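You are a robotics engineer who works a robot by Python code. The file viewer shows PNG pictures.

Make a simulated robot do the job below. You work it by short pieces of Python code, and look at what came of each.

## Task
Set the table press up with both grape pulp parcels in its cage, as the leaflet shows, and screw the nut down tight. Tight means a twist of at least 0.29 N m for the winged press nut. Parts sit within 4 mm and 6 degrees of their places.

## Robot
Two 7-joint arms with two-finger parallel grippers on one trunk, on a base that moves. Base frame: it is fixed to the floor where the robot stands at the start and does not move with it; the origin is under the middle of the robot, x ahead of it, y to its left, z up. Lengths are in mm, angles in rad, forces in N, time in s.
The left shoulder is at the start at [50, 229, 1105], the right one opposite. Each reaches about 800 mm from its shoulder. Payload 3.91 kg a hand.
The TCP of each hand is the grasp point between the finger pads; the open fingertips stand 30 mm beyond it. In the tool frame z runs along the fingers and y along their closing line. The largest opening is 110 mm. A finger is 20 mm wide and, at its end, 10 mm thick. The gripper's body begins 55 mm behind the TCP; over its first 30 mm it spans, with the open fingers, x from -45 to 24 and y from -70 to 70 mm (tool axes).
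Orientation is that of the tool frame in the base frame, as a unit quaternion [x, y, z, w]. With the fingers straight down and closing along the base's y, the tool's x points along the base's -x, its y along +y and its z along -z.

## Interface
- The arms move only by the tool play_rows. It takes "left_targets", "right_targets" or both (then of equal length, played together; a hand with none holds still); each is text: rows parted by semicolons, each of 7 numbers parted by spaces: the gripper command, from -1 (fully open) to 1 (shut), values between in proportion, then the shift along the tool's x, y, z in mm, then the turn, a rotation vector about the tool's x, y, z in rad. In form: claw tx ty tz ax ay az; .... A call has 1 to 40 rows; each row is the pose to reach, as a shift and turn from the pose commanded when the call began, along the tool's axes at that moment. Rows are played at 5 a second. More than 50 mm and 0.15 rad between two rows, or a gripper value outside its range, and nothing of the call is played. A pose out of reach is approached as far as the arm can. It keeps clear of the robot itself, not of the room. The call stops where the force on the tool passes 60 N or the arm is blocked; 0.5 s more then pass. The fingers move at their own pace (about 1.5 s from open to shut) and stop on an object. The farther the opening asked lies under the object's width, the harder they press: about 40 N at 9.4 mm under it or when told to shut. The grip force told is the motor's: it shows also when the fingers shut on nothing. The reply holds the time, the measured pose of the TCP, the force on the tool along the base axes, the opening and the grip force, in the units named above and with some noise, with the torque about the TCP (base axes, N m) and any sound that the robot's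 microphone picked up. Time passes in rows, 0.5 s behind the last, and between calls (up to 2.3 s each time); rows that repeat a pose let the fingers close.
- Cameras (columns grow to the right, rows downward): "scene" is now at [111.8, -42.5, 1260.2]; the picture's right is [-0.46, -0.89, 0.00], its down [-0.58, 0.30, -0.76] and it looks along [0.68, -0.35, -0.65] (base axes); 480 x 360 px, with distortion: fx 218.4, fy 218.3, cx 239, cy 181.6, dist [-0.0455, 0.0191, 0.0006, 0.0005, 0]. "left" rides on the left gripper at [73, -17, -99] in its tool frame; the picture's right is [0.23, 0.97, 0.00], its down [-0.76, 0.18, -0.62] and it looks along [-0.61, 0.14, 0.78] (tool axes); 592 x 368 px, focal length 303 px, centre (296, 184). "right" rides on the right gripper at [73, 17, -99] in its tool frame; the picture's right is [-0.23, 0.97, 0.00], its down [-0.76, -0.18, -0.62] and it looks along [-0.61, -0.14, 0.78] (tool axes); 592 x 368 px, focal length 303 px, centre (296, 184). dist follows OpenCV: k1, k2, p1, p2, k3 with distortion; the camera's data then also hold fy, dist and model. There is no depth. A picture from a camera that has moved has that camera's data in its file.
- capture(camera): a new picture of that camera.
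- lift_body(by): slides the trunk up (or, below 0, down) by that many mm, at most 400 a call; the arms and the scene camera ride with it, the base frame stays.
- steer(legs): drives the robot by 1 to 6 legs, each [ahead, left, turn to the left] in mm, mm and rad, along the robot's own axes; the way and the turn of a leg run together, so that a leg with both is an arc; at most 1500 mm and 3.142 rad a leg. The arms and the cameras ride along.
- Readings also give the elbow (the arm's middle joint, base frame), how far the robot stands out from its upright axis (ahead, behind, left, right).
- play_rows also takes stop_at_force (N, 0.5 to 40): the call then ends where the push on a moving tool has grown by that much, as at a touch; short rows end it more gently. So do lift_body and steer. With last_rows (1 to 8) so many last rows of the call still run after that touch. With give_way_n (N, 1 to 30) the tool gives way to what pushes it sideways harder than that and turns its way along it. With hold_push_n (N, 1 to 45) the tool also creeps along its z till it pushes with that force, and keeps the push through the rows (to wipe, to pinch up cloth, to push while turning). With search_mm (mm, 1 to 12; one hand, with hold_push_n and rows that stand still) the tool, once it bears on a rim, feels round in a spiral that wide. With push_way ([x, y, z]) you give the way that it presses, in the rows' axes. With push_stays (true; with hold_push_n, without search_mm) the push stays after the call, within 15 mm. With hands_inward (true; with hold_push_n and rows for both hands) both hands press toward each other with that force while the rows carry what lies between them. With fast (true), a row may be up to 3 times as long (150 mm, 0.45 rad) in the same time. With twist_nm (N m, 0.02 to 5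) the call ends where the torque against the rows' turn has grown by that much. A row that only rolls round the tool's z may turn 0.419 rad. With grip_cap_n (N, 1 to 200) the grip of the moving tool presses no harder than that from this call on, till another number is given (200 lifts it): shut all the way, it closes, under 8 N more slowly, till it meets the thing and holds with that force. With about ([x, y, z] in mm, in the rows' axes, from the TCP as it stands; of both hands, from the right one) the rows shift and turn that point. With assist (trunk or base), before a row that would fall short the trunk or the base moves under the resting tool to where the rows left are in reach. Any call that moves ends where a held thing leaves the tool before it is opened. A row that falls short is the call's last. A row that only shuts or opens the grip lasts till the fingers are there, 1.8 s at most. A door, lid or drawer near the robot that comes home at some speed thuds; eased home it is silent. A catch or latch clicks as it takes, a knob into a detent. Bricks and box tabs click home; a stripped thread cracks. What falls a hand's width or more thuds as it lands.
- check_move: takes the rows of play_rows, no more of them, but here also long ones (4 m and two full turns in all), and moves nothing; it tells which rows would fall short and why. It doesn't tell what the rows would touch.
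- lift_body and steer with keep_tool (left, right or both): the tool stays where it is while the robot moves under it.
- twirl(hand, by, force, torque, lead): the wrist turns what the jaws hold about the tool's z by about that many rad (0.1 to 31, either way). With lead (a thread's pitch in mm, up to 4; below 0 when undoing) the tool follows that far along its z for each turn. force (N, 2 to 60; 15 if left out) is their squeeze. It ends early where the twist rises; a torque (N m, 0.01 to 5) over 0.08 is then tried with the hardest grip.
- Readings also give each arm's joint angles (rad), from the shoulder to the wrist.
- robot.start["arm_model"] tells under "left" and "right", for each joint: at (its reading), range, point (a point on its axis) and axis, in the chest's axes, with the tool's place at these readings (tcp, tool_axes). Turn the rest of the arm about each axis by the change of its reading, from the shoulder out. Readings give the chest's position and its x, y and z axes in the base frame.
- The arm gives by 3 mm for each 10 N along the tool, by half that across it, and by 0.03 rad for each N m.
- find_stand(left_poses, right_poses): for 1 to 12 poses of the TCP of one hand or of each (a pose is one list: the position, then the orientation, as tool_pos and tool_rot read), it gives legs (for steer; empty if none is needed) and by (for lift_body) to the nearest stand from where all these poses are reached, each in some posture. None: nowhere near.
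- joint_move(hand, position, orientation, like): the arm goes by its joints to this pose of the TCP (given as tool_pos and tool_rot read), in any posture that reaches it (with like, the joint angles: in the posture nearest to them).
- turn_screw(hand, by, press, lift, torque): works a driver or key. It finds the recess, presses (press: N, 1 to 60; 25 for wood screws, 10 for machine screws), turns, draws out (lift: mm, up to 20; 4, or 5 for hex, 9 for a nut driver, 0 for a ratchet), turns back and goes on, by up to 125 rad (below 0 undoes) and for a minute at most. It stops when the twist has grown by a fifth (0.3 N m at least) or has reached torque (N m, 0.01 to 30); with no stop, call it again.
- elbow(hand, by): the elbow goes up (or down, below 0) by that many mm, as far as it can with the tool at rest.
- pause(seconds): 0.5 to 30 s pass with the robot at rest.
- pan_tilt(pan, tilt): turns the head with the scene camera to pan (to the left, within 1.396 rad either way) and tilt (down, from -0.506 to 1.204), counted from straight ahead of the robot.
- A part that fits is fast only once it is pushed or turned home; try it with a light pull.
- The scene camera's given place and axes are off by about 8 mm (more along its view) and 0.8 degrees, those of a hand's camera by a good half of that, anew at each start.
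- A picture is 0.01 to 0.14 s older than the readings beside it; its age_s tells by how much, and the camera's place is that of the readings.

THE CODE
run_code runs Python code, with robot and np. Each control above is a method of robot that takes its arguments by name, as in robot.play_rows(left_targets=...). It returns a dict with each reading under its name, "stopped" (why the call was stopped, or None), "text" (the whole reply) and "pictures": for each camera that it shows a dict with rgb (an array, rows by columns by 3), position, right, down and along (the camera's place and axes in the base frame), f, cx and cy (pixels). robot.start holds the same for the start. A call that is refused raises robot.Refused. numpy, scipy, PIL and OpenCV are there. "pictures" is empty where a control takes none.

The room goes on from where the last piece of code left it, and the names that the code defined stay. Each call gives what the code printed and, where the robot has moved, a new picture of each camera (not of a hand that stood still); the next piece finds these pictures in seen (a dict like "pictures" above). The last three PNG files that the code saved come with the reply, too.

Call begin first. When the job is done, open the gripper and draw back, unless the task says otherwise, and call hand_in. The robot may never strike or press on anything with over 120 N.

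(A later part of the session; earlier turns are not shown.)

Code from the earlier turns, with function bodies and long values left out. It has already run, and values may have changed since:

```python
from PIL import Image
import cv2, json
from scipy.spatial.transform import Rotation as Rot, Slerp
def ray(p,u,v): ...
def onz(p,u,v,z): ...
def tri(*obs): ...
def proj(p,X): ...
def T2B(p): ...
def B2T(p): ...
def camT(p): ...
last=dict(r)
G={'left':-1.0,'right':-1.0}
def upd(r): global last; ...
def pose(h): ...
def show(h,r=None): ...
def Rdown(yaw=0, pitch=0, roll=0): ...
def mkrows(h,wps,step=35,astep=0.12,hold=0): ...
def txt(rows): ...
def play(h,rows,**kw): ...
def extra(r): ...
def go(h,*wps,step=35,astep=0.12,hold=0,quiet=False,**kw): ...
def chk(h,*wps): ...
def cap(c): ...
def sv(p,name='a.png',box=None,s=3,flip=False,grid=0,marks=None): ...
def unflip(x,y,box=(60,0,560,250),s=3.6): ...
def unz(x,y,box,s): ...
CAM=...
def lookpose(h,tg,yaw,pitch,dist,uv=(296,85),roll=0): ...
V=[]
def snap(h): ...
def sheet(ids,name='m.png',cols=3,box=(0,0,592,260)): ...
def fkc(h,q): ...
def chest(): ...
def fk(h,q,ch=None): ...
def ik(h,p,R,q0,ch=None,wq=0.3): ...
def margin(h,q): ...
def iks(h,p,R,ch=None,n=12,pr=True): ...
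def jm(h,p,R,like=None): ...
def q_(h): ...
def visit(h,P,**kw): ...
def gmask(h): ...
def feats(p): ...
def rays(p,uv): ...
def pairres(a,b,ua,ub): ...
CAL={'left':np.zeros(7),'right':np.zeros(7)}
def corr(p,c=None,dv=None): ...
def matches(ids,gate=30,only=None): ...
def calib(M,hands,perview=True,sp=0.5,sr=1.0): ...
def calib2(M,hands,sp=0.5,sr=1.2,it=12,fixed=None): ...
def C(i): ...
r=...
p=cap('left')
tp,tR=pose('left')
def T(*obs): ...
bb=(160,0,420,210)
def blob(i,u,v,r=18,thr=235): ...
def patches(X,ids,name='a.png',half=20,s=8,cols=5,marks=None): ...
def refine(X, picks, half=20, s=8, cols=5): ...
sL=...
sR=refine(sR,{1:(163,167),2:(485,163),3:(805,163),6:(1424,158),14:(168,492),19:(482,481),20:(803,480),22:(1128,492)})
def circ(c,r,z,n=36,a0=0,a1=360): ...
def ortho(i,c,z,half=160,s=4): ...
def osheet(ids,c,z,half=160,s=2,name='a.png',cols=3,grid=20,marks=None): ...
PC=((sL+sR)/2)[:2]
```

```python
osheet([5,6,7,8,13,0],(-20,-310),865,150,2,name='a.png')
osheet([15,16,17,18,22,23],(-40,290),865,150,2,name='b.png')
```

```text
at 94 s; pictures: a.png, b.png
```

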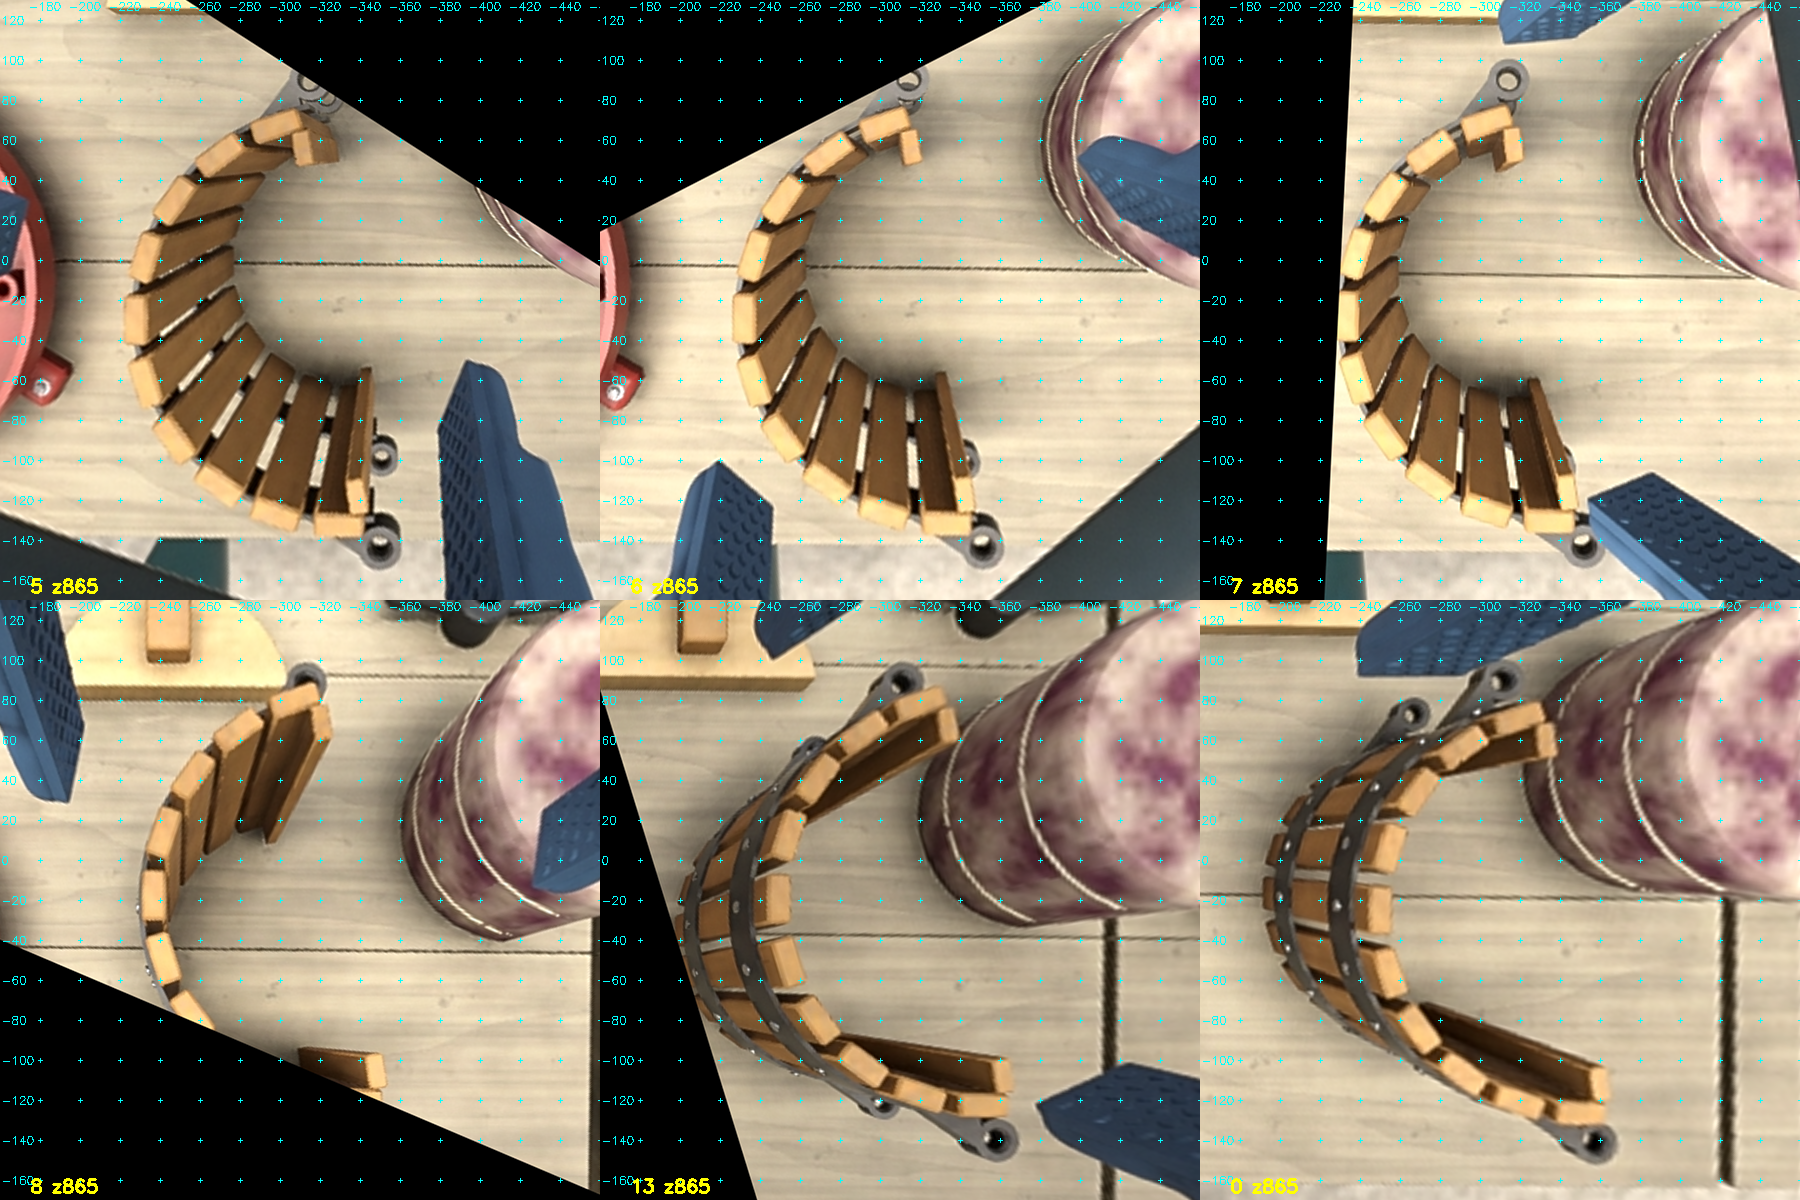

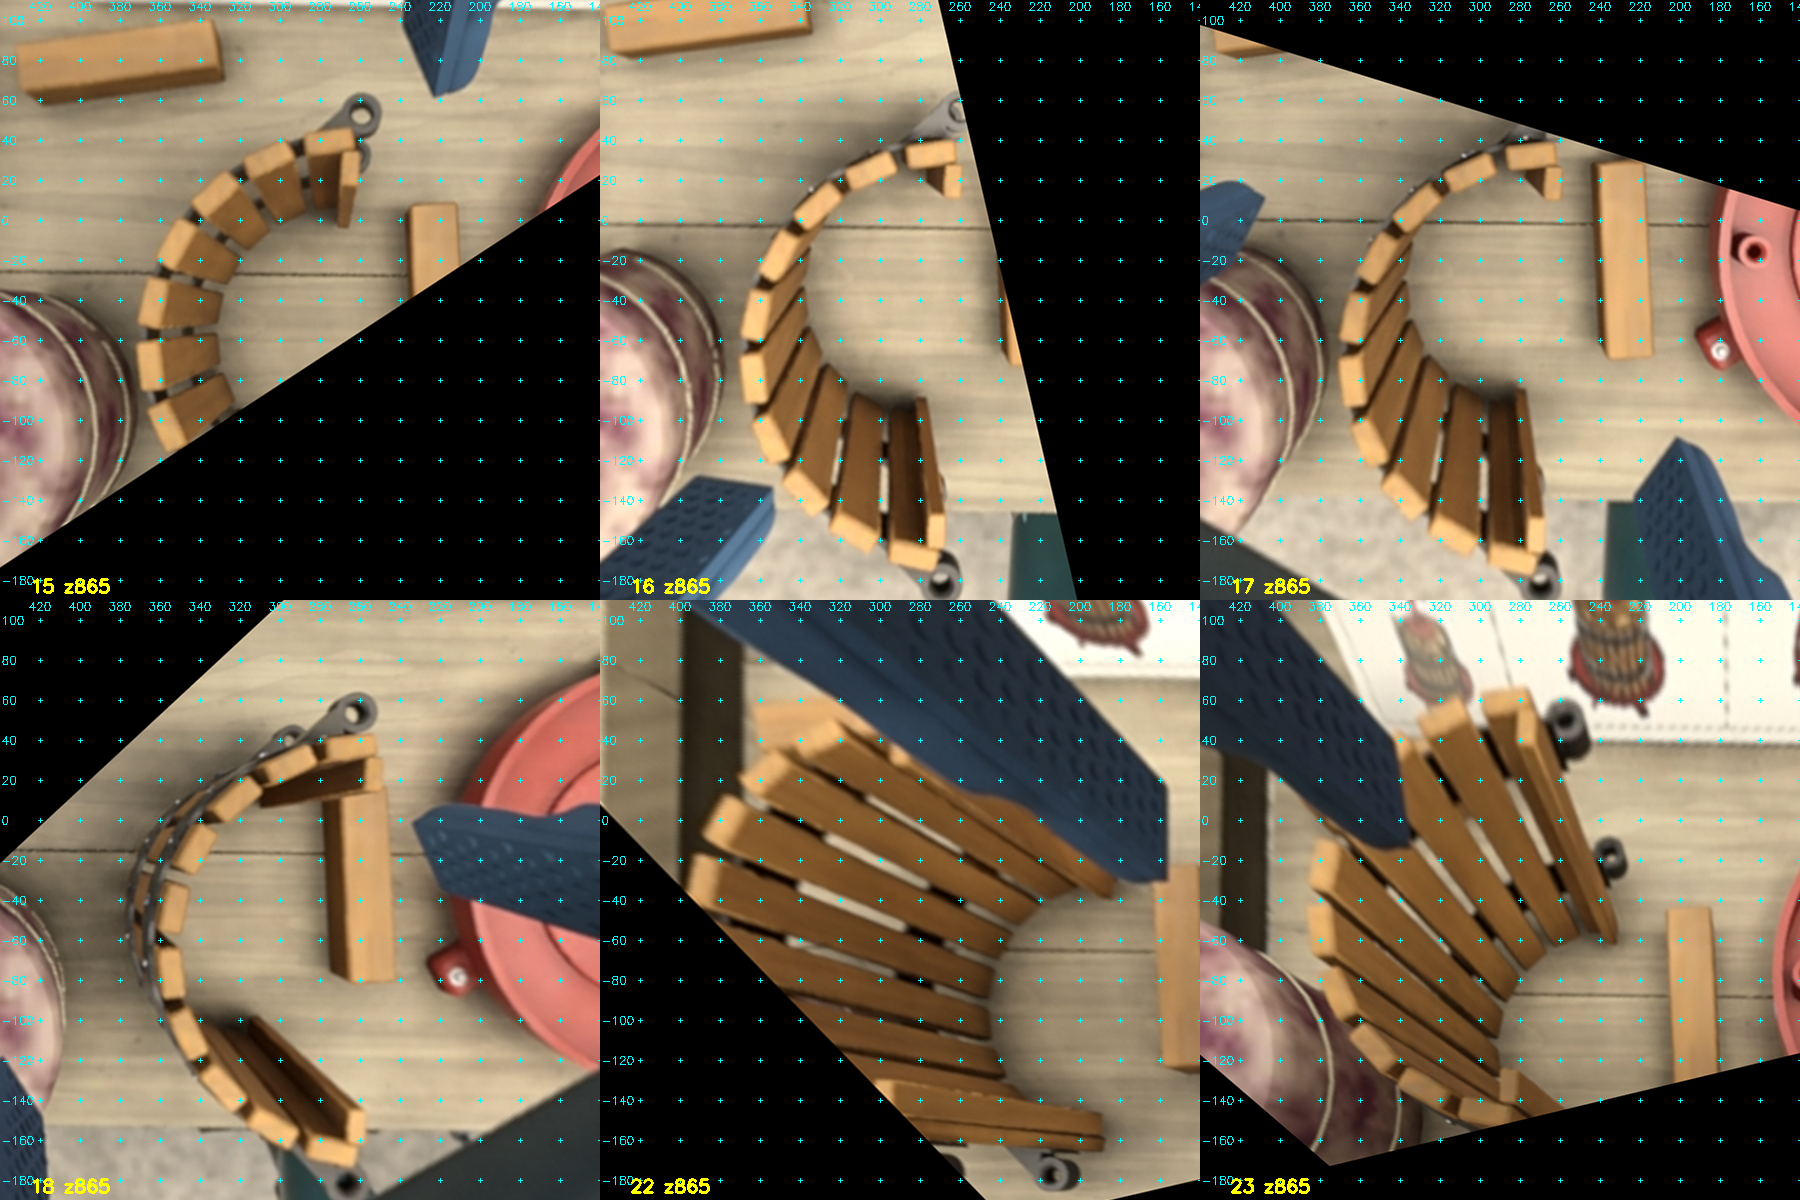

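```python
def opick(ids,c,z,half,s,cols,picks):
    obs=[]; n=int(2*half*s)
    for x,y in picks:
        k=int(y//n)*cols+int(x//n); i=ids[k]; zz=z[k] if np.ndim(z) else z
        X=np.array([c[0]+half-(y%n)/s,c[1]+half-(x%n)/s,zz]); obs.append((i,*proj(C(i),X)))
    return T(*obs)
a=([5,6,7,8,13,0],(-20,-310),865,150,2,3)
print('R far eye');eRf=opick(*a,[(909,80),(1508,80),(306,680),(901,680),(1496,680)])
print('R near eye');eRn=opick(*a,[(380,548),(982,548),(1584,548),(997,1141),(1595,1143)])
print('R near low');eRnl=opick(*a,[(381,457),(879,1105)])
print('R far low');eRfl=opick(*a,[(1410,715),(318,104)])
print('R stave5');s5=opick(*a,[(137,318),(744,317),(1349,316),(153,896),(778,901),(1378,909)])
print('R rib far');opick(*a,[(302,148),(910,147),(1513,146),(320,721),(946,725),(1547,741)])
print('R rib near');opick(*a,[(357,496),(964,495),(1568,492),(375,1070),(1003,1075),(1601,1084)])
b_=([15,16,17,18,22,23],(-40,290),865,150,2,3)
print('L far eye');eLf=opick(*b_,[(361,114),(356,712),(1566,718)])
print('L near eye');eLn=opick(*b_,[(941,579),(1541,579),(347,1183)])
print('L far low');opick(*b_,[(1611,856),(289,738)])
print('L rib far');opick(*b_,[(350,171),(951,181),(1551,183),(373,776),(1524,729)])
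print('L rib near');opick(*b_,[(937,531),(1537,534),(356,1124)])
print(np.linalg.norm((eRf-eRn)[:2]),np.linalg.norm((eLf-eLn)[:2]))
```

```text
R far eye
[  91.87 -313.88  859.62] [1.26 0.94 1.34 1.07 1.8 ]
R near eye
[-137.75 -349.96  874.38] [0.24 0.32 0.45 0.11 0.32]
R near low
[-139.24 -349.96  789.45] [0.77 0.77]
R far low
[  87.41 -309.05  786.41] [1.84 1.84]
R stave5
[ -23.23 -238.13  886.37] [0.31 0.47 0.96 0.85 0.82 0.42]
R rib far
[  55.54 -314.4   889.09] [0.23 0.15 0.61 0.85 0.63 0.62]
R rib near
[-103.49 -339.51  889.3 ] [0.29 0.38 0.53 0.78 0.22 0.35]
L far eye
[ 55.11 259.11 860.44] [0.58 0.46 0.88]
L near eye
[-176.88  269.72  869.84] [0.61 0.87 1.48]
L far low
[ 57.4  259.55 774.77] [0.23 0.23]
L rib far
[ 19.68 266.65 888.4 ] [1.17 0.83 0.56 0.47 0.55]
L rib near
[-141.29  273.43  887.6 ] [0.4  0.21 0.61]
232.43017512405413 232.23568835252388
at 94 s; pictures: none, as the robot has not moved
```

```python
def colm(X,zs): return np.array([[X[0],X[1],z] for z in zs])
zs=[740,750,760,770,780,790,800,850,860,870,880,890]
def multi(items,name,half=50,s=5,cols=3):
    ims=[]
    for X,i,marks in items:
        c=C(i); u,v=proj(c,X); u0,v0=int(round(u))-half,int(round(v))-half
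        a=np.array(Image.fromarray(V[i]['rgb']).crop((u0,v0,u0+2*half,v0+2*half)).resize((2*half*s,)*2,Image.BICUBIC))
        if marks is not None:
          for uu,vv in np.atleast_2d(proj(c,marks)):
            cv2.circle(a,(int(round((uu+.5-u0)*s)),int(round((vv+.5-v0)*s))),2,(0,255,0),-1)
        cv2.putText(a,'%d (%d,%d)'%(i,u0,v0),(3,14),0,0.5,(0,255,255),1); ims.append(a)
    while len(ims)%cols: ims.append(np.zeros_like(ims[0]))
    Image.fromarray(np.vstack([np.hstack(ims[i:i+cols]) for i in range(0,len(ims),cols)])).save(name)
def mid(X,z=830): return np.array([X[0],X[1],z])
multi([(mid(eRf),12,colm(eRf,zs)),(mid(eRf),0,colm(eRf,zs)),(mid(eRn),13,colm(eRn,zs)),(mid(eRn),5,colm(eRn,zs)),(mid(eLf),23,colm(eLf,zs)),(mid(eLn),3,colm(eLn,zs))],'a.png',50,6)
```

```text
at 94 s; pictures: a.png
```

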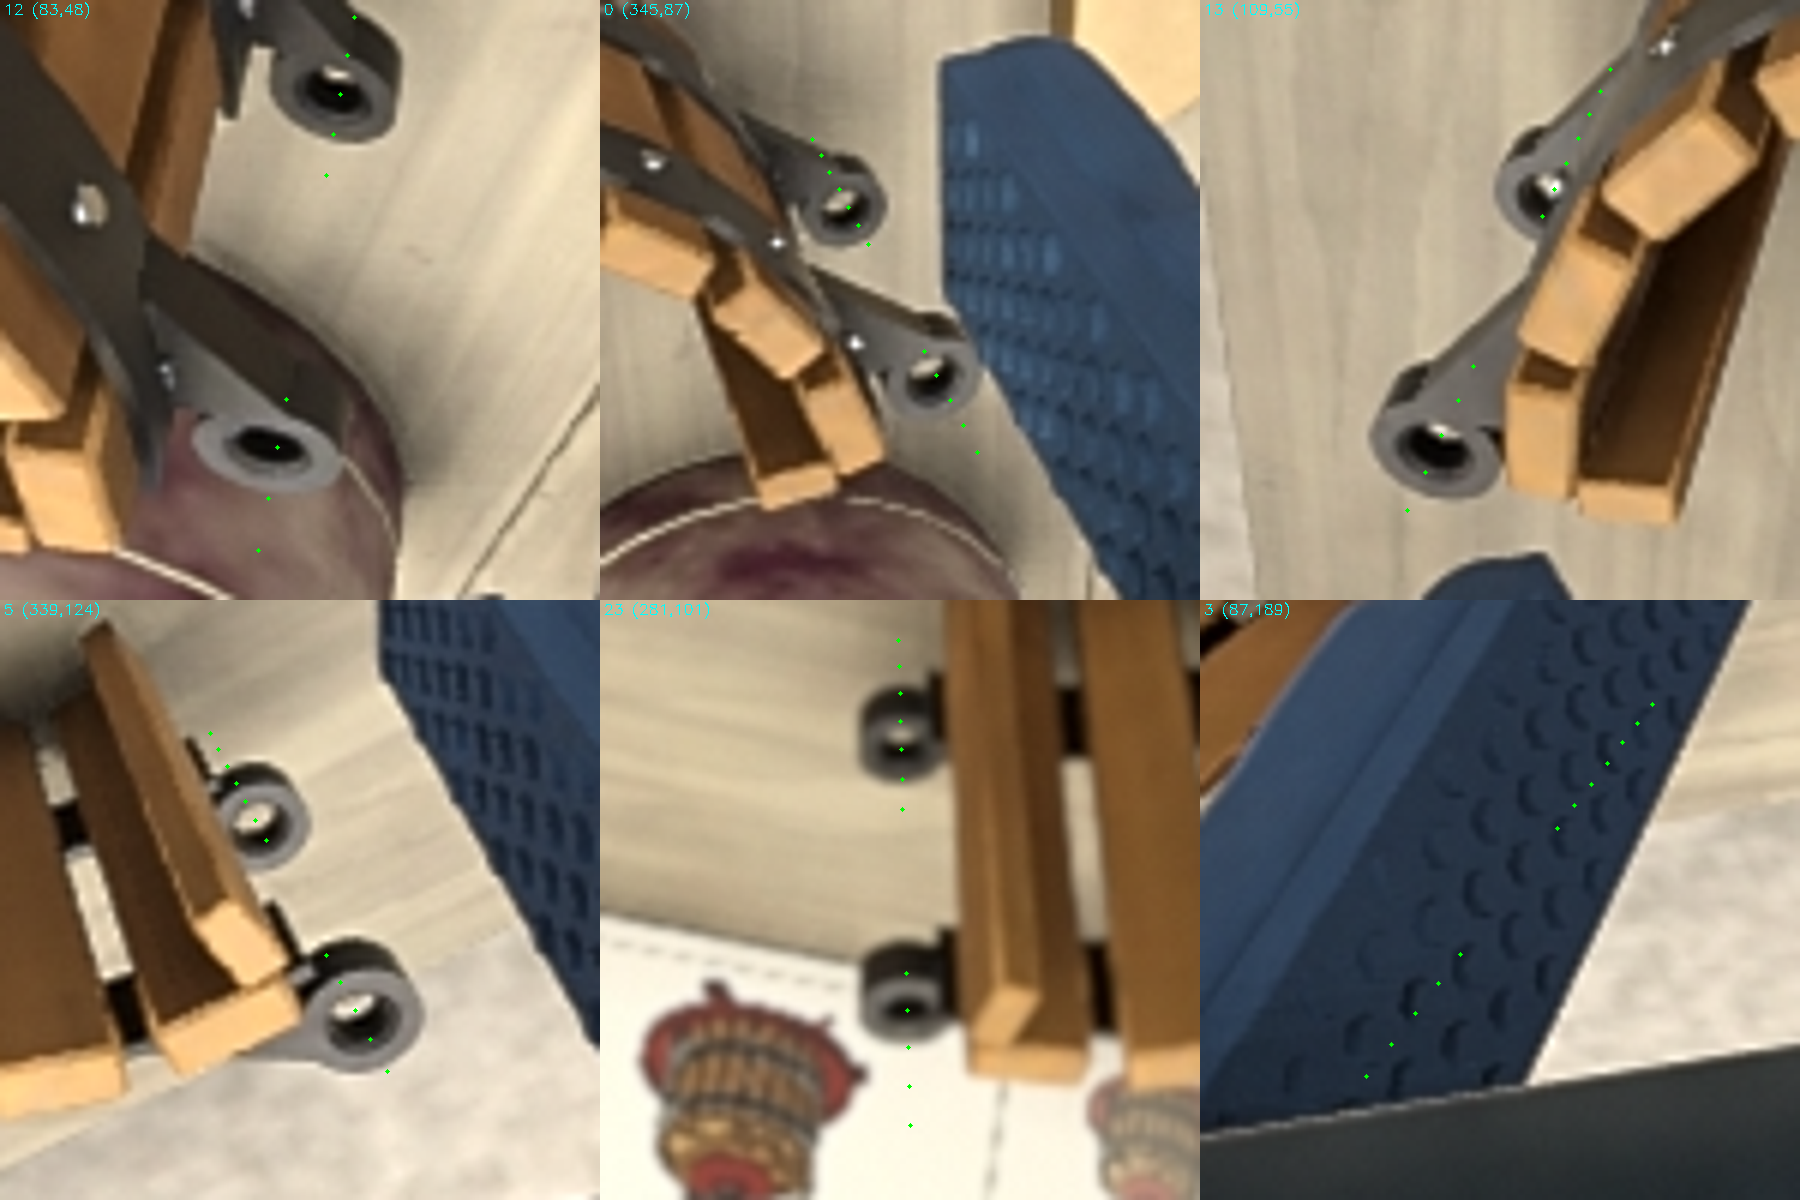

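```python
def fine(h,p,R=None,g=None,n=3,tol=0.4,quiet=False,**kw):
    p=np.array(p,float); R=pose(h)[1] if R is None else R
    for k in range(n):
        go(h,(p,R,g),hold=1,quiet=True,**kw)
        if last['stopped'] or 'out of reach' in last['text']: extra(last); break
        a,b=pose(h)
        if np.linalg.norm(a-p)<tol and np.linalg.norm(Rot.from_matrix(b.T@R).as_rotvec())<0.003: break
    if not quiet: show(h)
def gw(w): return float(np.clip(1-2*w/110,-1,1))
def yawof(h):
    R=pose(h)[1]; return np.degrees(np.arctan2(-R[0,1],R[1,1]))
go('left',([-60,330,1080],Rdown(40,0)),quiet=True)
cR=np.array([-23.2,-331.9]); aR=8.95
gp=np.r_[cR+95*np.array([-np.sin(np.radians(aR)),np.cos(np.radians(aR))]),878]
chk('right',(gp+[0,0,100],Rdown(aR)),(gp,None),(gp+[0,0,100],None),([110,-100,978],Rdown(-45)),([63,9,978],Rdown(-90.64)),([63,9,908],None))
fine('right',gp+[0,0,70],Rdown(aR),gw(50))
print(q_('right'))
p=snap('right'); sv(p,'a.png',None,2.5,marks=proj(corr(p),[gp+[0,0,10.5]]))
```

```text
right every row is in reach
right t 98.0 p [ -37.67 -238.24  948.3 ] z [-0. -0. -1.] y [-0.16  0.99 -0.  ] F [ 0.51 -0.25  0.  ] M [-0.01 -0.03 -0.01] w 49.6 gf 0.1 stop None
[ 1.93  0.94 -1.92  1.98 -1.4   1.44 -2.31]
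at 98 s; pictures: scene, right, left, a.png
```

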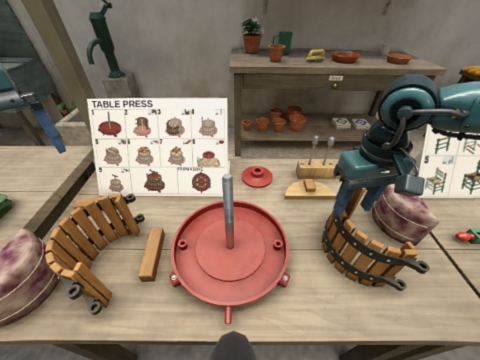

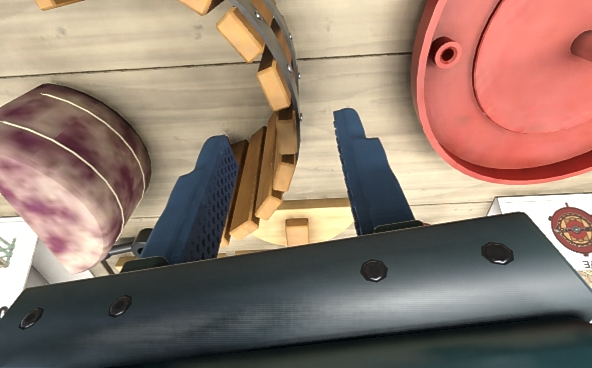

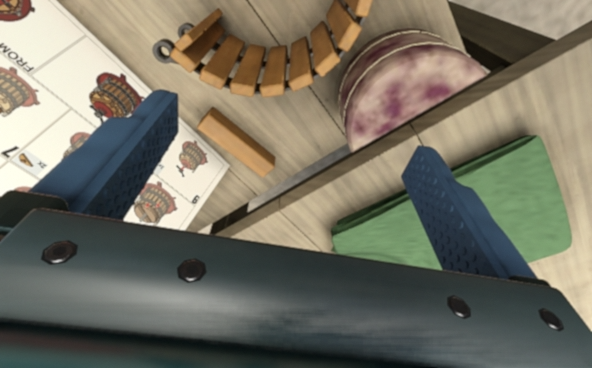

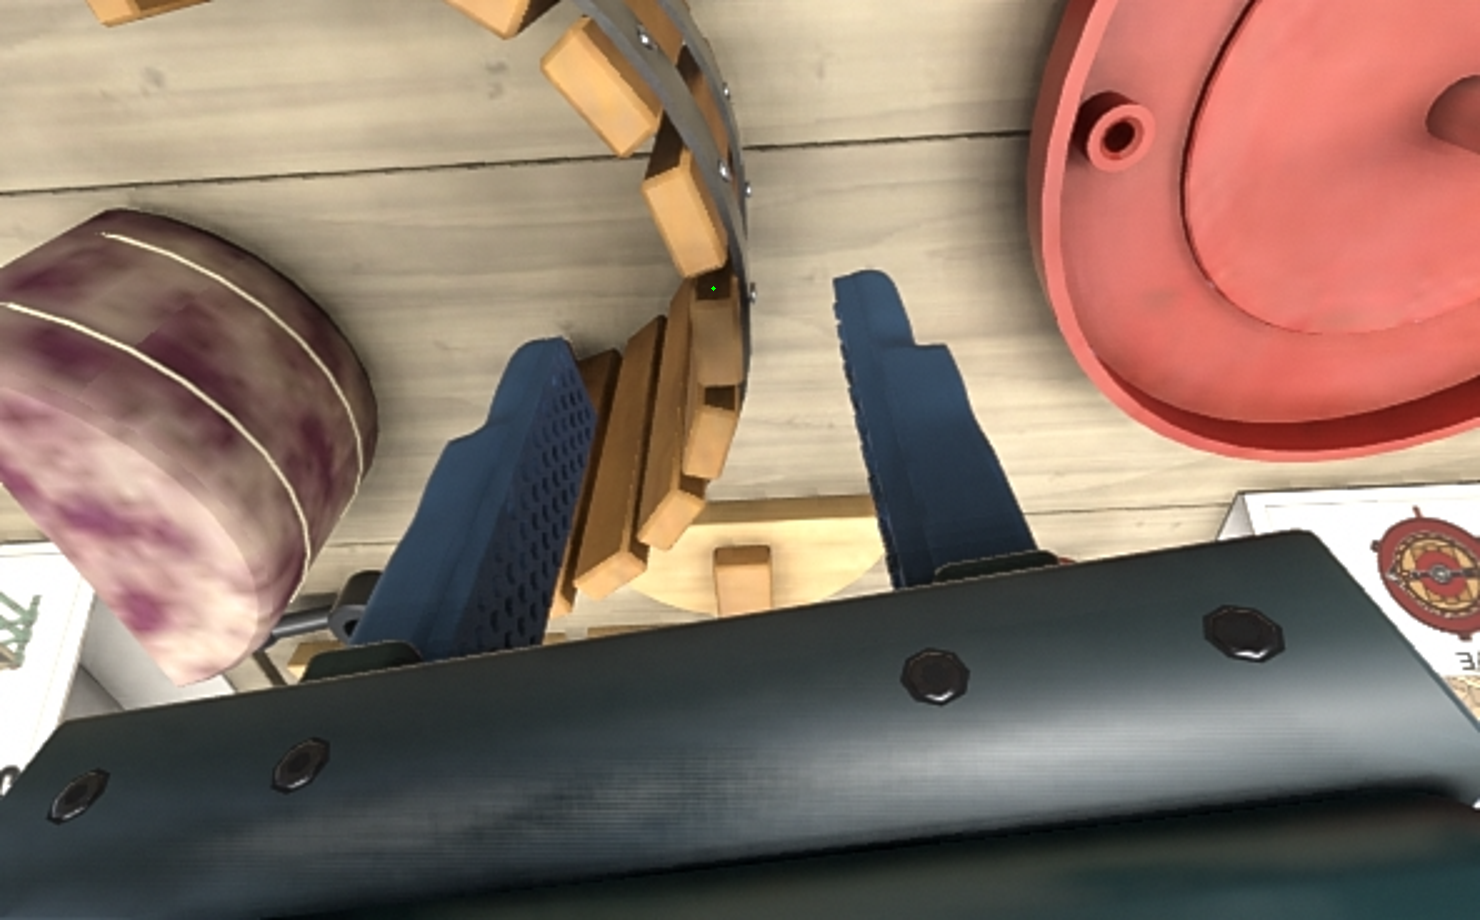

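```python
go('right',(gp+[0,0,8],Rdown(aR)),step=20,stop_at_force=8)
fine('right',gp,Rdown(aR))
p1=snap('right')
go('right',(None,None,gw(24)),hold=1,quiet=True)
go('right',(None,None,1),hold=3)
p2=snap('right'); gpR=pose('right')
go('right',(gp+[0,0,25],None),step=8,hold=3)
p3=snap('right')
sheet([p1['id'],p2['id'],p3['id']],cols=1)
```

```text
right t 100.8 p [ -40.13 -237.8   886.8 ] z [-0. -0. -1.] y [-0.16  0.99 -0.  ] F [-0.13  0.38 -0.6 ] M [ 0.05  0.02 -0.02] w 49.6 gf 0.0 stop None
  >> right joints allow a turn about the tool's z of: [5.236, -0.698]
right t 102.7 p [ -37.45 -237.33  879.5 ] z [ 0.01 -0.   -1.  ] y [-0.16  0.99 -0.  ] F [0.25 0.19 0.  ] M [-0.02 -0.05 -0.04] w 49.6 gf 0.0 stop None
right t 105.0 p [ -37.57 -237.9   879.4 ] z [ 0.01 -0.   -1.  ] y [-0.16  0.99 -0.  ] F [-1.49  0.35 -0.2 ] M [ 0.03  0.02 -0.04] w 14.3 gf 40.3 stop None
  >> right joints allow a turn about the tool's z of: [5.236, -0.698]
right t 106.3 p [ -36.47 -238.06  902.5 ] z [ 0.  0. -1.] y [-0.16  0.99  0.  ] F [-0.22  0.66 -7.3 ] M [0.24 0.02 0.01] w 14.3 gf 40.3 stop None
  >> right joints allow a turn about the tool's z of: [5.236, -0.698]
at 106 s; pictures: scene, right, m.png
```

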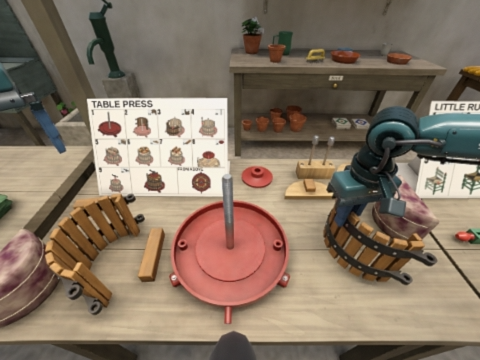

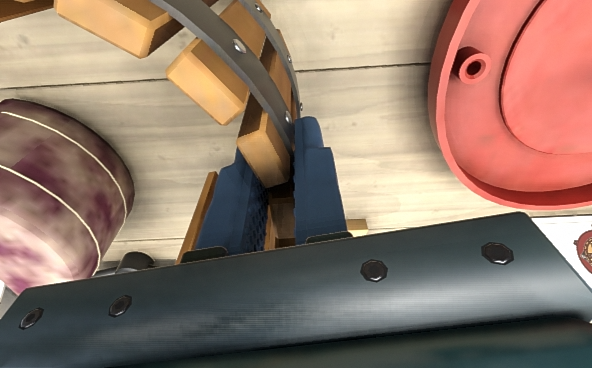

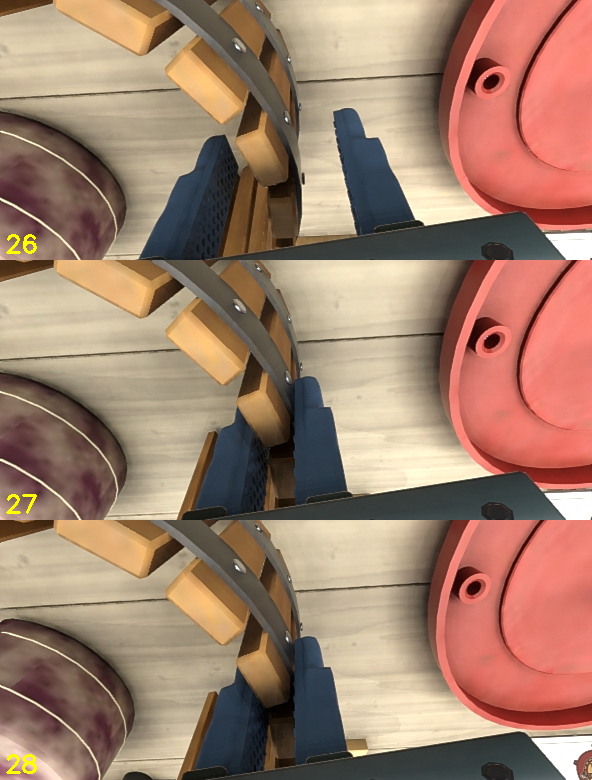

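```python
def fine(h,p,R=None,g=None,n=4,tol=0.5,gain=0.7,quiet=False,**kw):
    p=np.array(p,float); R=pose(h)[1] if R is None else R
    for k in range(n):
        a,b=pose(h); e=np.linalg.norm(a-p); rv=Rot.from_matrix(b.T@R).as_rotvec()
        if k>0 and e<tol and np.linalg.norm(rv)<0.004: break
        gg=1 if e>4 or np.linalg.norm(rv)>0.03 else gain
        go(h,(a+(p-a)*gg,b@Rot.from_rotvec(rv*gg).as_matrix(),g),hold=1,quiet=True,**kw)
        if last['stopped'] or 'out of reach' in last['text']: extra(last); break
    if not quiet: show(h)
YAW0=-0.64
go('right',([-38,-238,1030],None),step=25,quiet=True)
go('right',([60,-200,1030],Rdown(-40)),([115,-130,1030],Rdown(-90+YAW0)),([115,9,1030],None),step=25,astep=0.09)
ex=np.array([np.cos(np.radians(YAW0)),np.sin(np.radians(YAW0)),0]); ey=np.array([-ex[1],ex[0],0]); P0=np.r_[PC,0]
go('right',(P0+95*ex+[0,0,1020],None),(P0+95*ex+[0,0,950],None),step=20)
```

```text
right t 114.1 p [ 113.89    9.51 1030.4 ] z [-0. -0. -1.] y [ 1.   -0.01 -0.  ] F [ 0.13 -0.38 -6.4 ] M [ 0.01 -0.21  0.01] w 14.3 gf 40.1 stop None
  >> right joints allow a turn about the tool's z of: [3.84, -2.269]
right t 116.0 p [ 62.59   5.99 949.9 ] z [-0. -0. -1.] y [ 1.   -0.01 -0.  ] F [-0.22  0.66 -6.4 ] M [-0.03 -0.24 -0.02] w 14.3 gf 40.1 stop None
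  >> right joints allow a turn about the tool's z of: [3.84, -2.443]
at 116 s; pictures: scene, right
```

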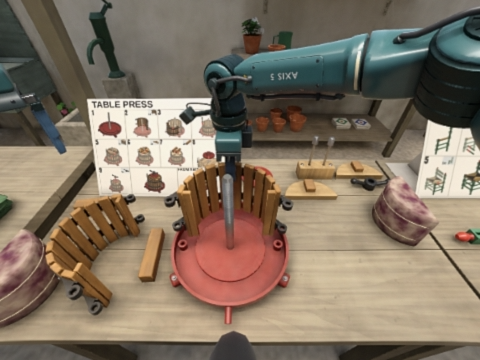

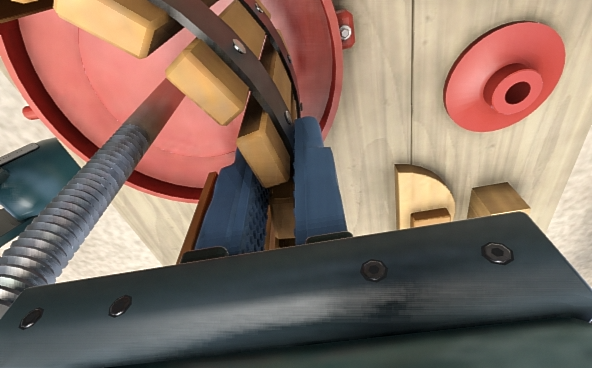

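```python
go('right',(P0+95*ex+[0,0,922],Rdown(-90+YAW0)),step=10,quiet=True)
fine('right',P0+95*ex+[0,0,917],Rdown(-90+YAW0))
ids=[]
for t_,v in [([-32,40,810],(-10,5,340)),([-32,-20,810],(-25,10,330))]:
    P=lookpose('left',t_,*v); print(P[0]); chk('left',P)
```

```text
right t 119.1 p [ 62.37   7.92 916.4 ] z [ 0.   -0.01 -1.  ] y [ 1.   -0.01  0.  ] F [-0.06  0.82 -6.3 ] M [-0.03 -0.2  -0.02] w 14.3 gf 40.3 stop None
[ -94.49   40.52 1025.  ]
left every row is in reach
[-104.15    3.12 1010.17]
left every row is in reach
at 119 s; pictures: scene, right
```

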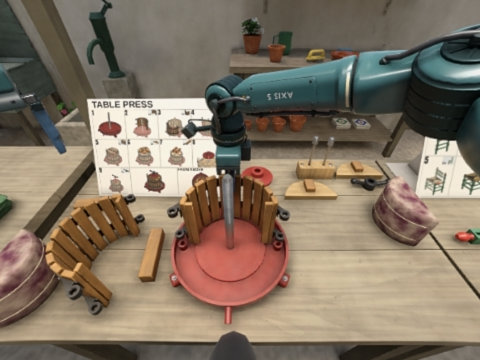

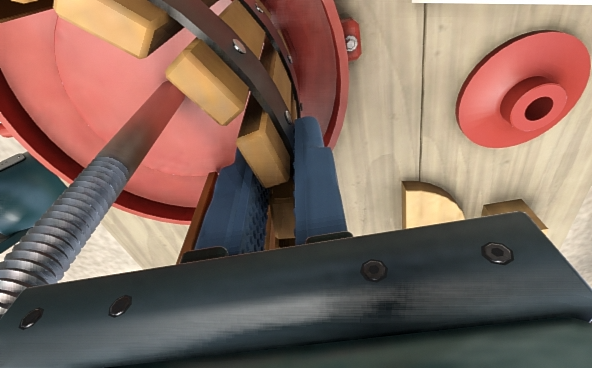

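```python
n0=len(V)
go('left',([-140,200,1050],Rdown(10,0)),quiet=True)
visit('left',([-130,130,990],Rdown(-10,0)))
visit('left',([-135,10,1020],Rdown(-10,0)))
visit('left',([-135,-50,1000],Rdown(-20,0)))
sheet(range(n0,len(V)),cols=2)
```

```text
29 [-127.52  132.41  988.7 ] 3.7
30 [-135.11   10.96 1016.9 ] 3.2
31 [-132.59  -51.63  998.7 ] 3.2
at 124 s; pictures: scene, left, m.png
```

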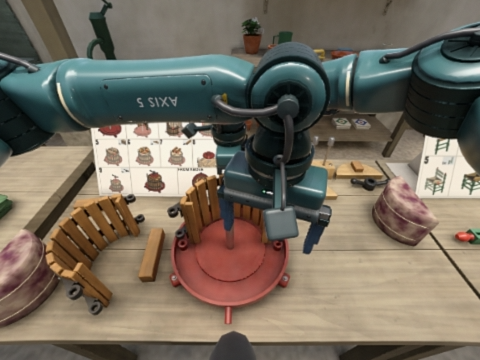

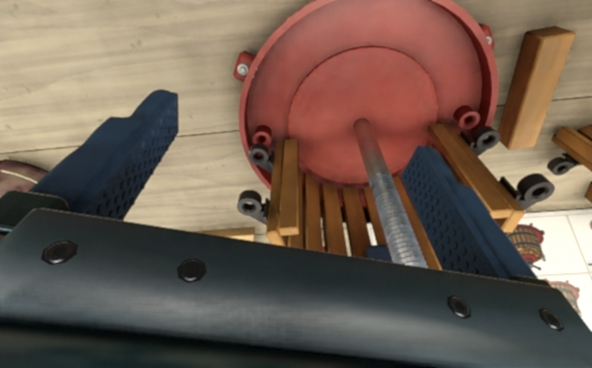

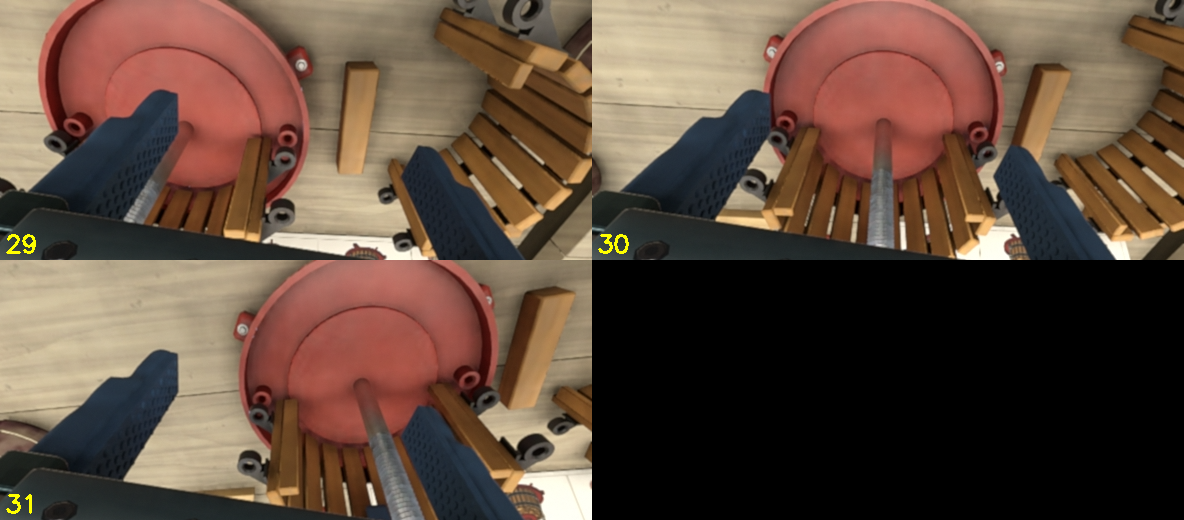

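```python
def rings(X,zs,r=10.5): return np.vstack([circ(X,r,z,16) for z in zs])
dz=916.4-879.4
mL=rings(sL,[786.2,791+dz,873+dz]); mR=rings(sR,[786.2,778+dz,860+dz])
multi([(mid(sL,855),i,mL) for i in(29,30,31)]+[(mid(sR,845),i,mR) for i in(29,30,31)],'a.png',60,5)
```

```text
at 124 s; pictures: a.png
```

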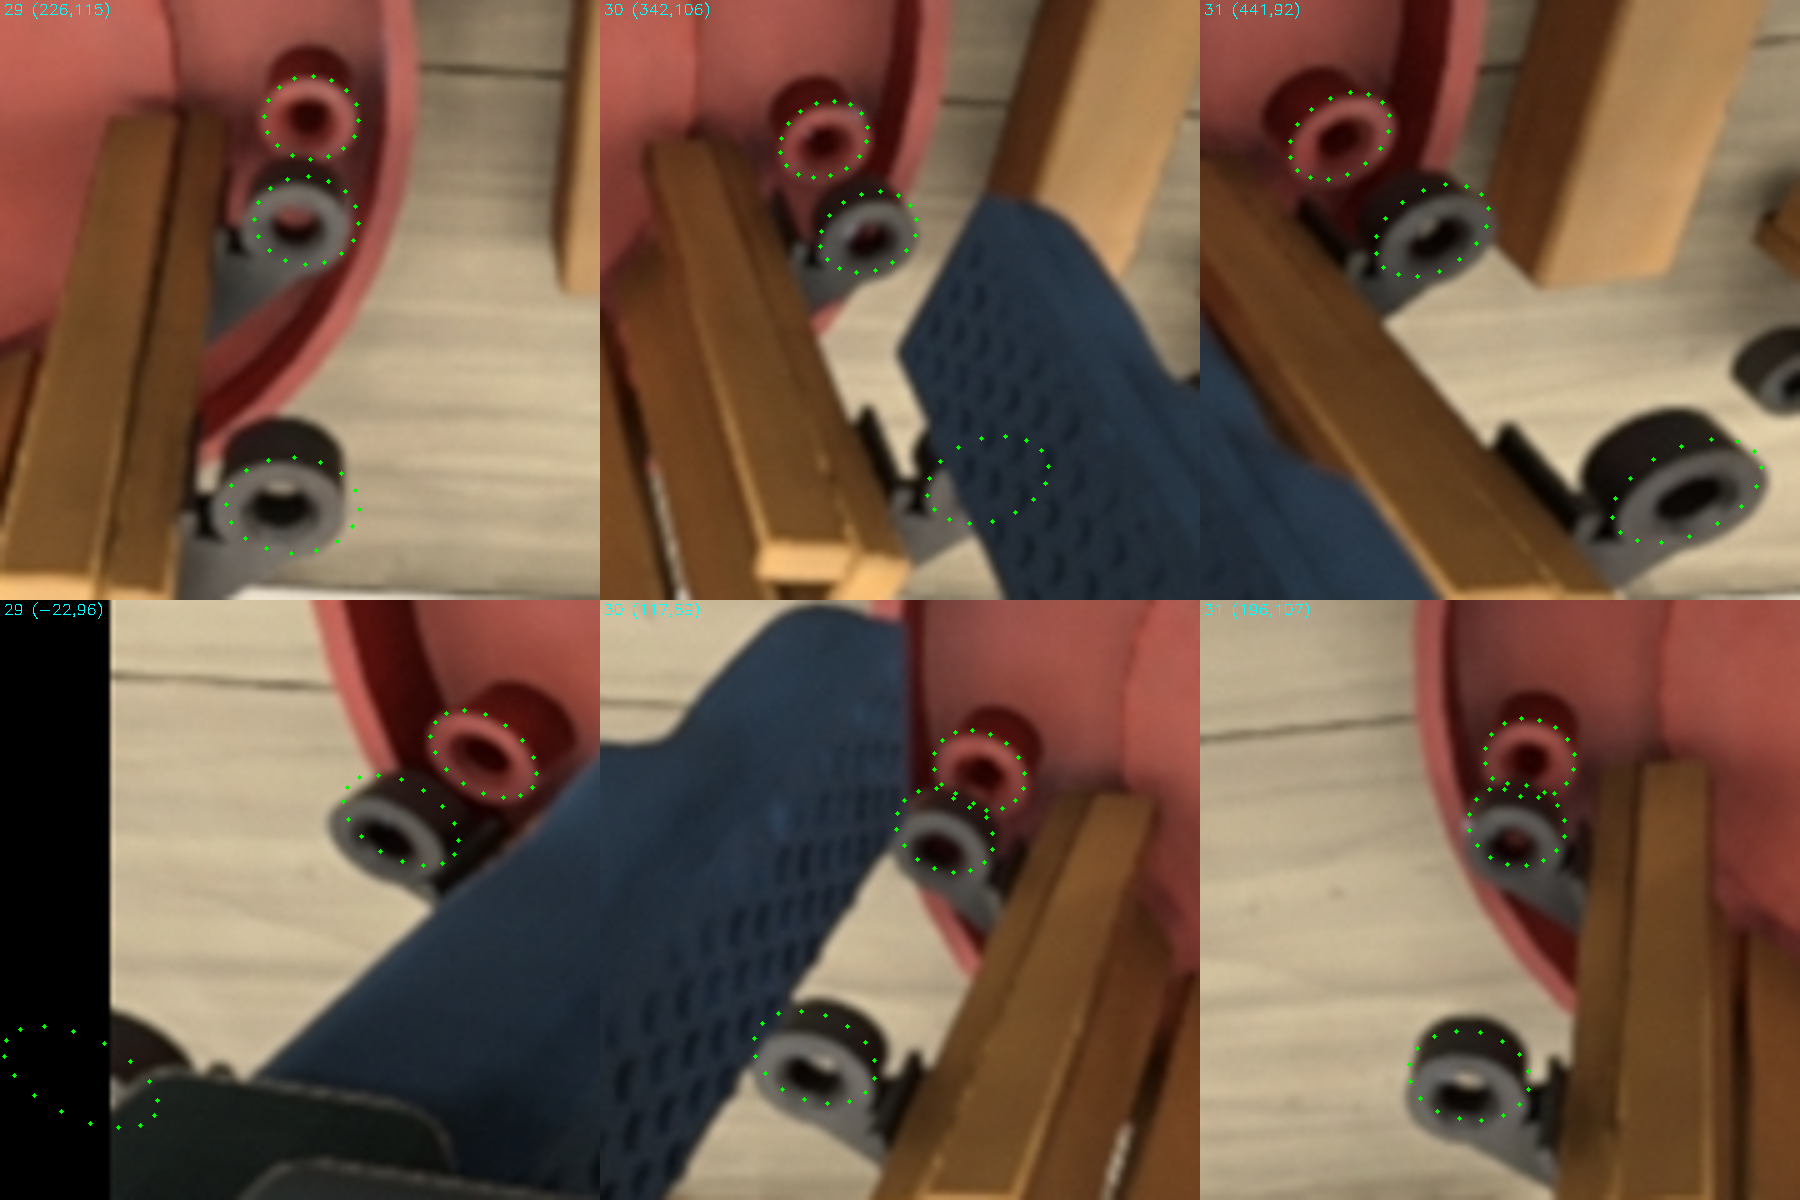

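```python
def mp(i,u0,v0,x,y,s=5,n=600): return (i,u0+(x%n)/s-.5,v0+(y%n)/s-.5)
print('L sock');a=T(mp(29,226,115,310,119),mp(30,342,106,824,141),mp(31,441,92,1341,138))
print('L low');T(mp(29,226,115,297,224),mp(30,342,106,867,238),mp(31,441,92,1437,235))
print('L up');T(mp(29,226,115,281,506),mp(31,441,92,1690,494))
print('R sock');T(mp(29,-22,96,481,755),mp(30,117,89,981,773),mp(31,196,107,1530,759))
print('R low');T(mp(29,-22,96,386,841),mp(30,117,89,942,849),mp(31,196,107,1516,845))
print('R up');T(mp(30,117,89,816,1074),mp(31,196,107,1466,1097))
r=upd(robot.pause(seconds=0.5)); show('right')
```

```text
L sock
[-31.12 124.98 787.66] [0.09 0.05 0.07]
L low
[-32.71 123.44 832.84] [0.34 0.41 0.15]
L up
[-32.96 123.51 912.68] [0.19 0.19]
R sock
[ -33.86 -106.46  787.75] [0.16 0.39 0.24]
R low
[ -32.36 -106.46  821.36] [0.12 0.45 0.35]
R up
[ -26.9  -109.28  894.43] [0.48 0.48]
right t 124.7 p [ 63.04   6.56 918.1 ] z [ 0.   -0.01 -1.  ] y [ 1.   -0.01  0.  ] F [ 0.19  1.01 -5.9 ] M [-0.01 -0.23  0.01] w 14.3 gf 40.0 stop None
at 125 s; pictures: scene
```

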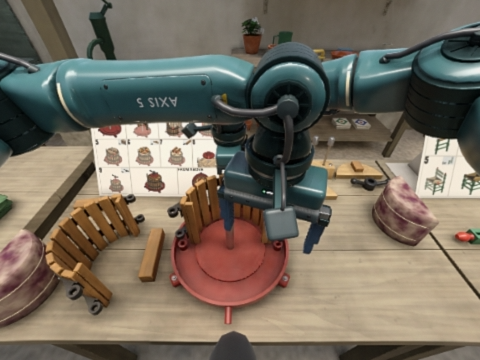

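```python
go('left',([-140,100,1050],Rdown(0,0)),([-120,300,1060],Rdown(10,0)),quiet=True)
r=upd(robot.pause(seconds=0.5))
fine('right',[63,7.7,915],Rdown(-90+YAW0-0.6))
print(yawof('right'))
go('right',(pose('right')[0]+[0,0,-12],None),step=1.5,stop_at_force=5)
r=upd(robot.pause(seconds=0.5)); show('right'); print(yawof('right'))
```

```text
right t 129.9 p [ 63.04   6.88 916.4 ] z [ 0.  0. -1.] y [ 1.   -0.02  0.  ] F [ 0.85 -0.35 -4.9 ] M [-0.01 -0.23 -0.01] w 14.3 gf 40.0 stop None
-91.29651101800695
right t 131.7 p [ 63.26   6.53 908.6 ] z [ 0. -0. -1.] y [ 1.   -0.02  0.  ] F [-0.41 -0.66 -4.4 ] M [ 0.07 -0.21  0.02] w 14.3 gf 40.1 stop stopped in row 6 (right hand): the force on the tool changed by as much as was asked; the commanded pose now lies on the row's line, as far along as the tool got
  >> right joints allow a turn about the tool's z of: [3.665, -2.443]
  >> stopped in row 6 (right hand): the force on the tool changed by as much as was asked; the commanded pose now lies on the row's line, as far along as the tool got
right t 132.2 p [ 63.51   6.4  908.4 ] z [-0. -0. -1.] y [ 1.   -0.02 -0.  ] F [-0.32 -0.63 -6.1 ] M [-0.01 -0.22  0.04] w 14.3 gf 39.9 stop None
-91.29635691098397
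at 132 s; pictures: scene, right, left
```

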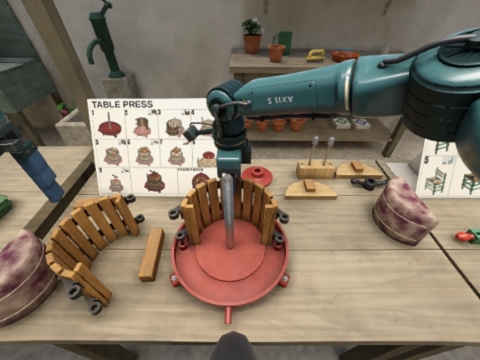

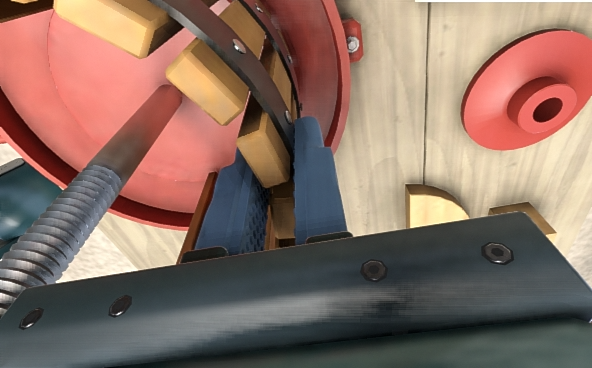

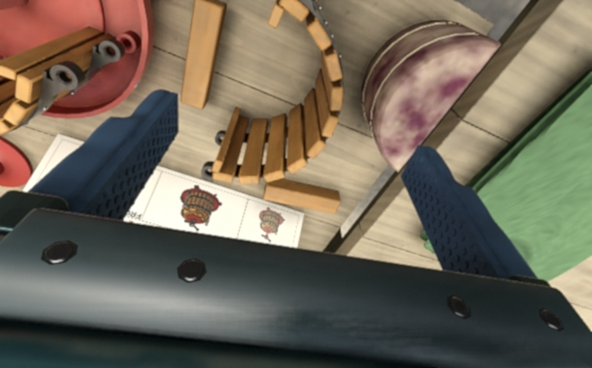

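```python
def rel(h,d,rv=(0,0,0),g=None,n=1,hold=2,quiet=False,**kw):
    p,R=pose(h); g=G[h] if g is None else g
    d=R.T@np.array(d,float); rv=R.T@np.array(rv,float)
    rows=[[g,*(d*(k+1)/n),*(rv*(k+1)/n)] for k in range(n)]; rows+=[rows[-1]]*hold
    r=play(h,rows,**kw)
    if not quiet:
        show(h)
        if r['stopped'] is None and 'reach' in r['text']: extra(r)
    return r
rel('right',[-0.3,1.2,0])
rel('right',[0,0,-1.0])
rel('right',[0,0,-1.0])
```

```text
right t 132.9 p [ 61.39   8.02 908.4 ] z [-0. -0. -1.] y [ 1.   -0.02 -0.  ] F [ 0.25  0.19 -6.2 ] M [-0.   -0.22  0.01] w 14.3 gf 40.2 stop None
right t 133.6 p [ 61.08   7.7  908.5 ] z [-0. -0. -1.] y [ 1.   -0.02 -0.  ] F [ 0.03 -0.41 -4.2 ] M [-0.12 -0.1   0.03] w 14.3 gf 40.3 stop None
right t 134.5 p [ 61.87   7.86 908.4 ] z [-0. -0. -1.] y [ 1.   -0.02 -0.  ] F [ 0.06  0.13 -2.3 ] M [-0.1  -0.19  0.06] w 14.3 gf 40.2 stop None
at 134 s; pictures: scene
```

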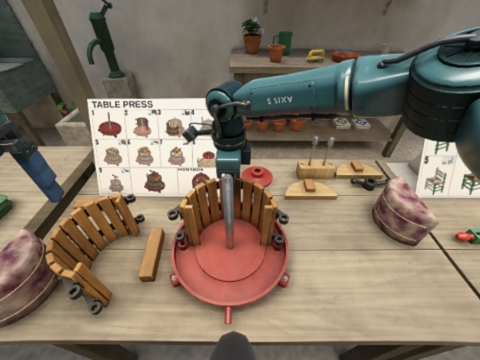

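```python
rel('right',[0.6,0,-1.0])
rel('right',[0,0,0],g=gw(36),hold=3)
go('right',(pose('right')[0]+[3,0,70],None),([75,8,1050],None),step=20,quiet=True)
n0=len(V)
def above(h,X,yaw,zc,pitch=-20):
    # camera straight over X at height zc
    R=Rdown(yaw,pitch); c=CAM[h][0]+CAM[h][1].T@CAL[h][:3]
    return np.array([X[0],X[1],zc])-R@c,R
for P in [above('right',sL,-180,1130),above('right',sR,-180,1100)]: print(P[0]); chk('right',P)
```

```text
right t 135.2 p [ 61.65   7.58 908.7 ] z [-0.   -0.01 -1.  ] y [ 1.   -0.02 -0.  ] F [-1.42 -1.1   0.4 ] M [ 0.01 -0.07  0.01] w 14.3 gf 40.1 stop None
right t 137.4 p [ 62.12   7.73 908.6 ] z [-0. -0. -1.] y [ 1.   -0.02 -0.  ] F [-0.47  0.16  1.  ] M [-0.04 -0.    0.01] w 36.3 gf 0.0 stop None
[ -63.52  147.05 1014.48]
right every row is in reach
[-66.11 -85.31 984.48]
right every row is in reach
at 139 s; pictures: scene, right
```

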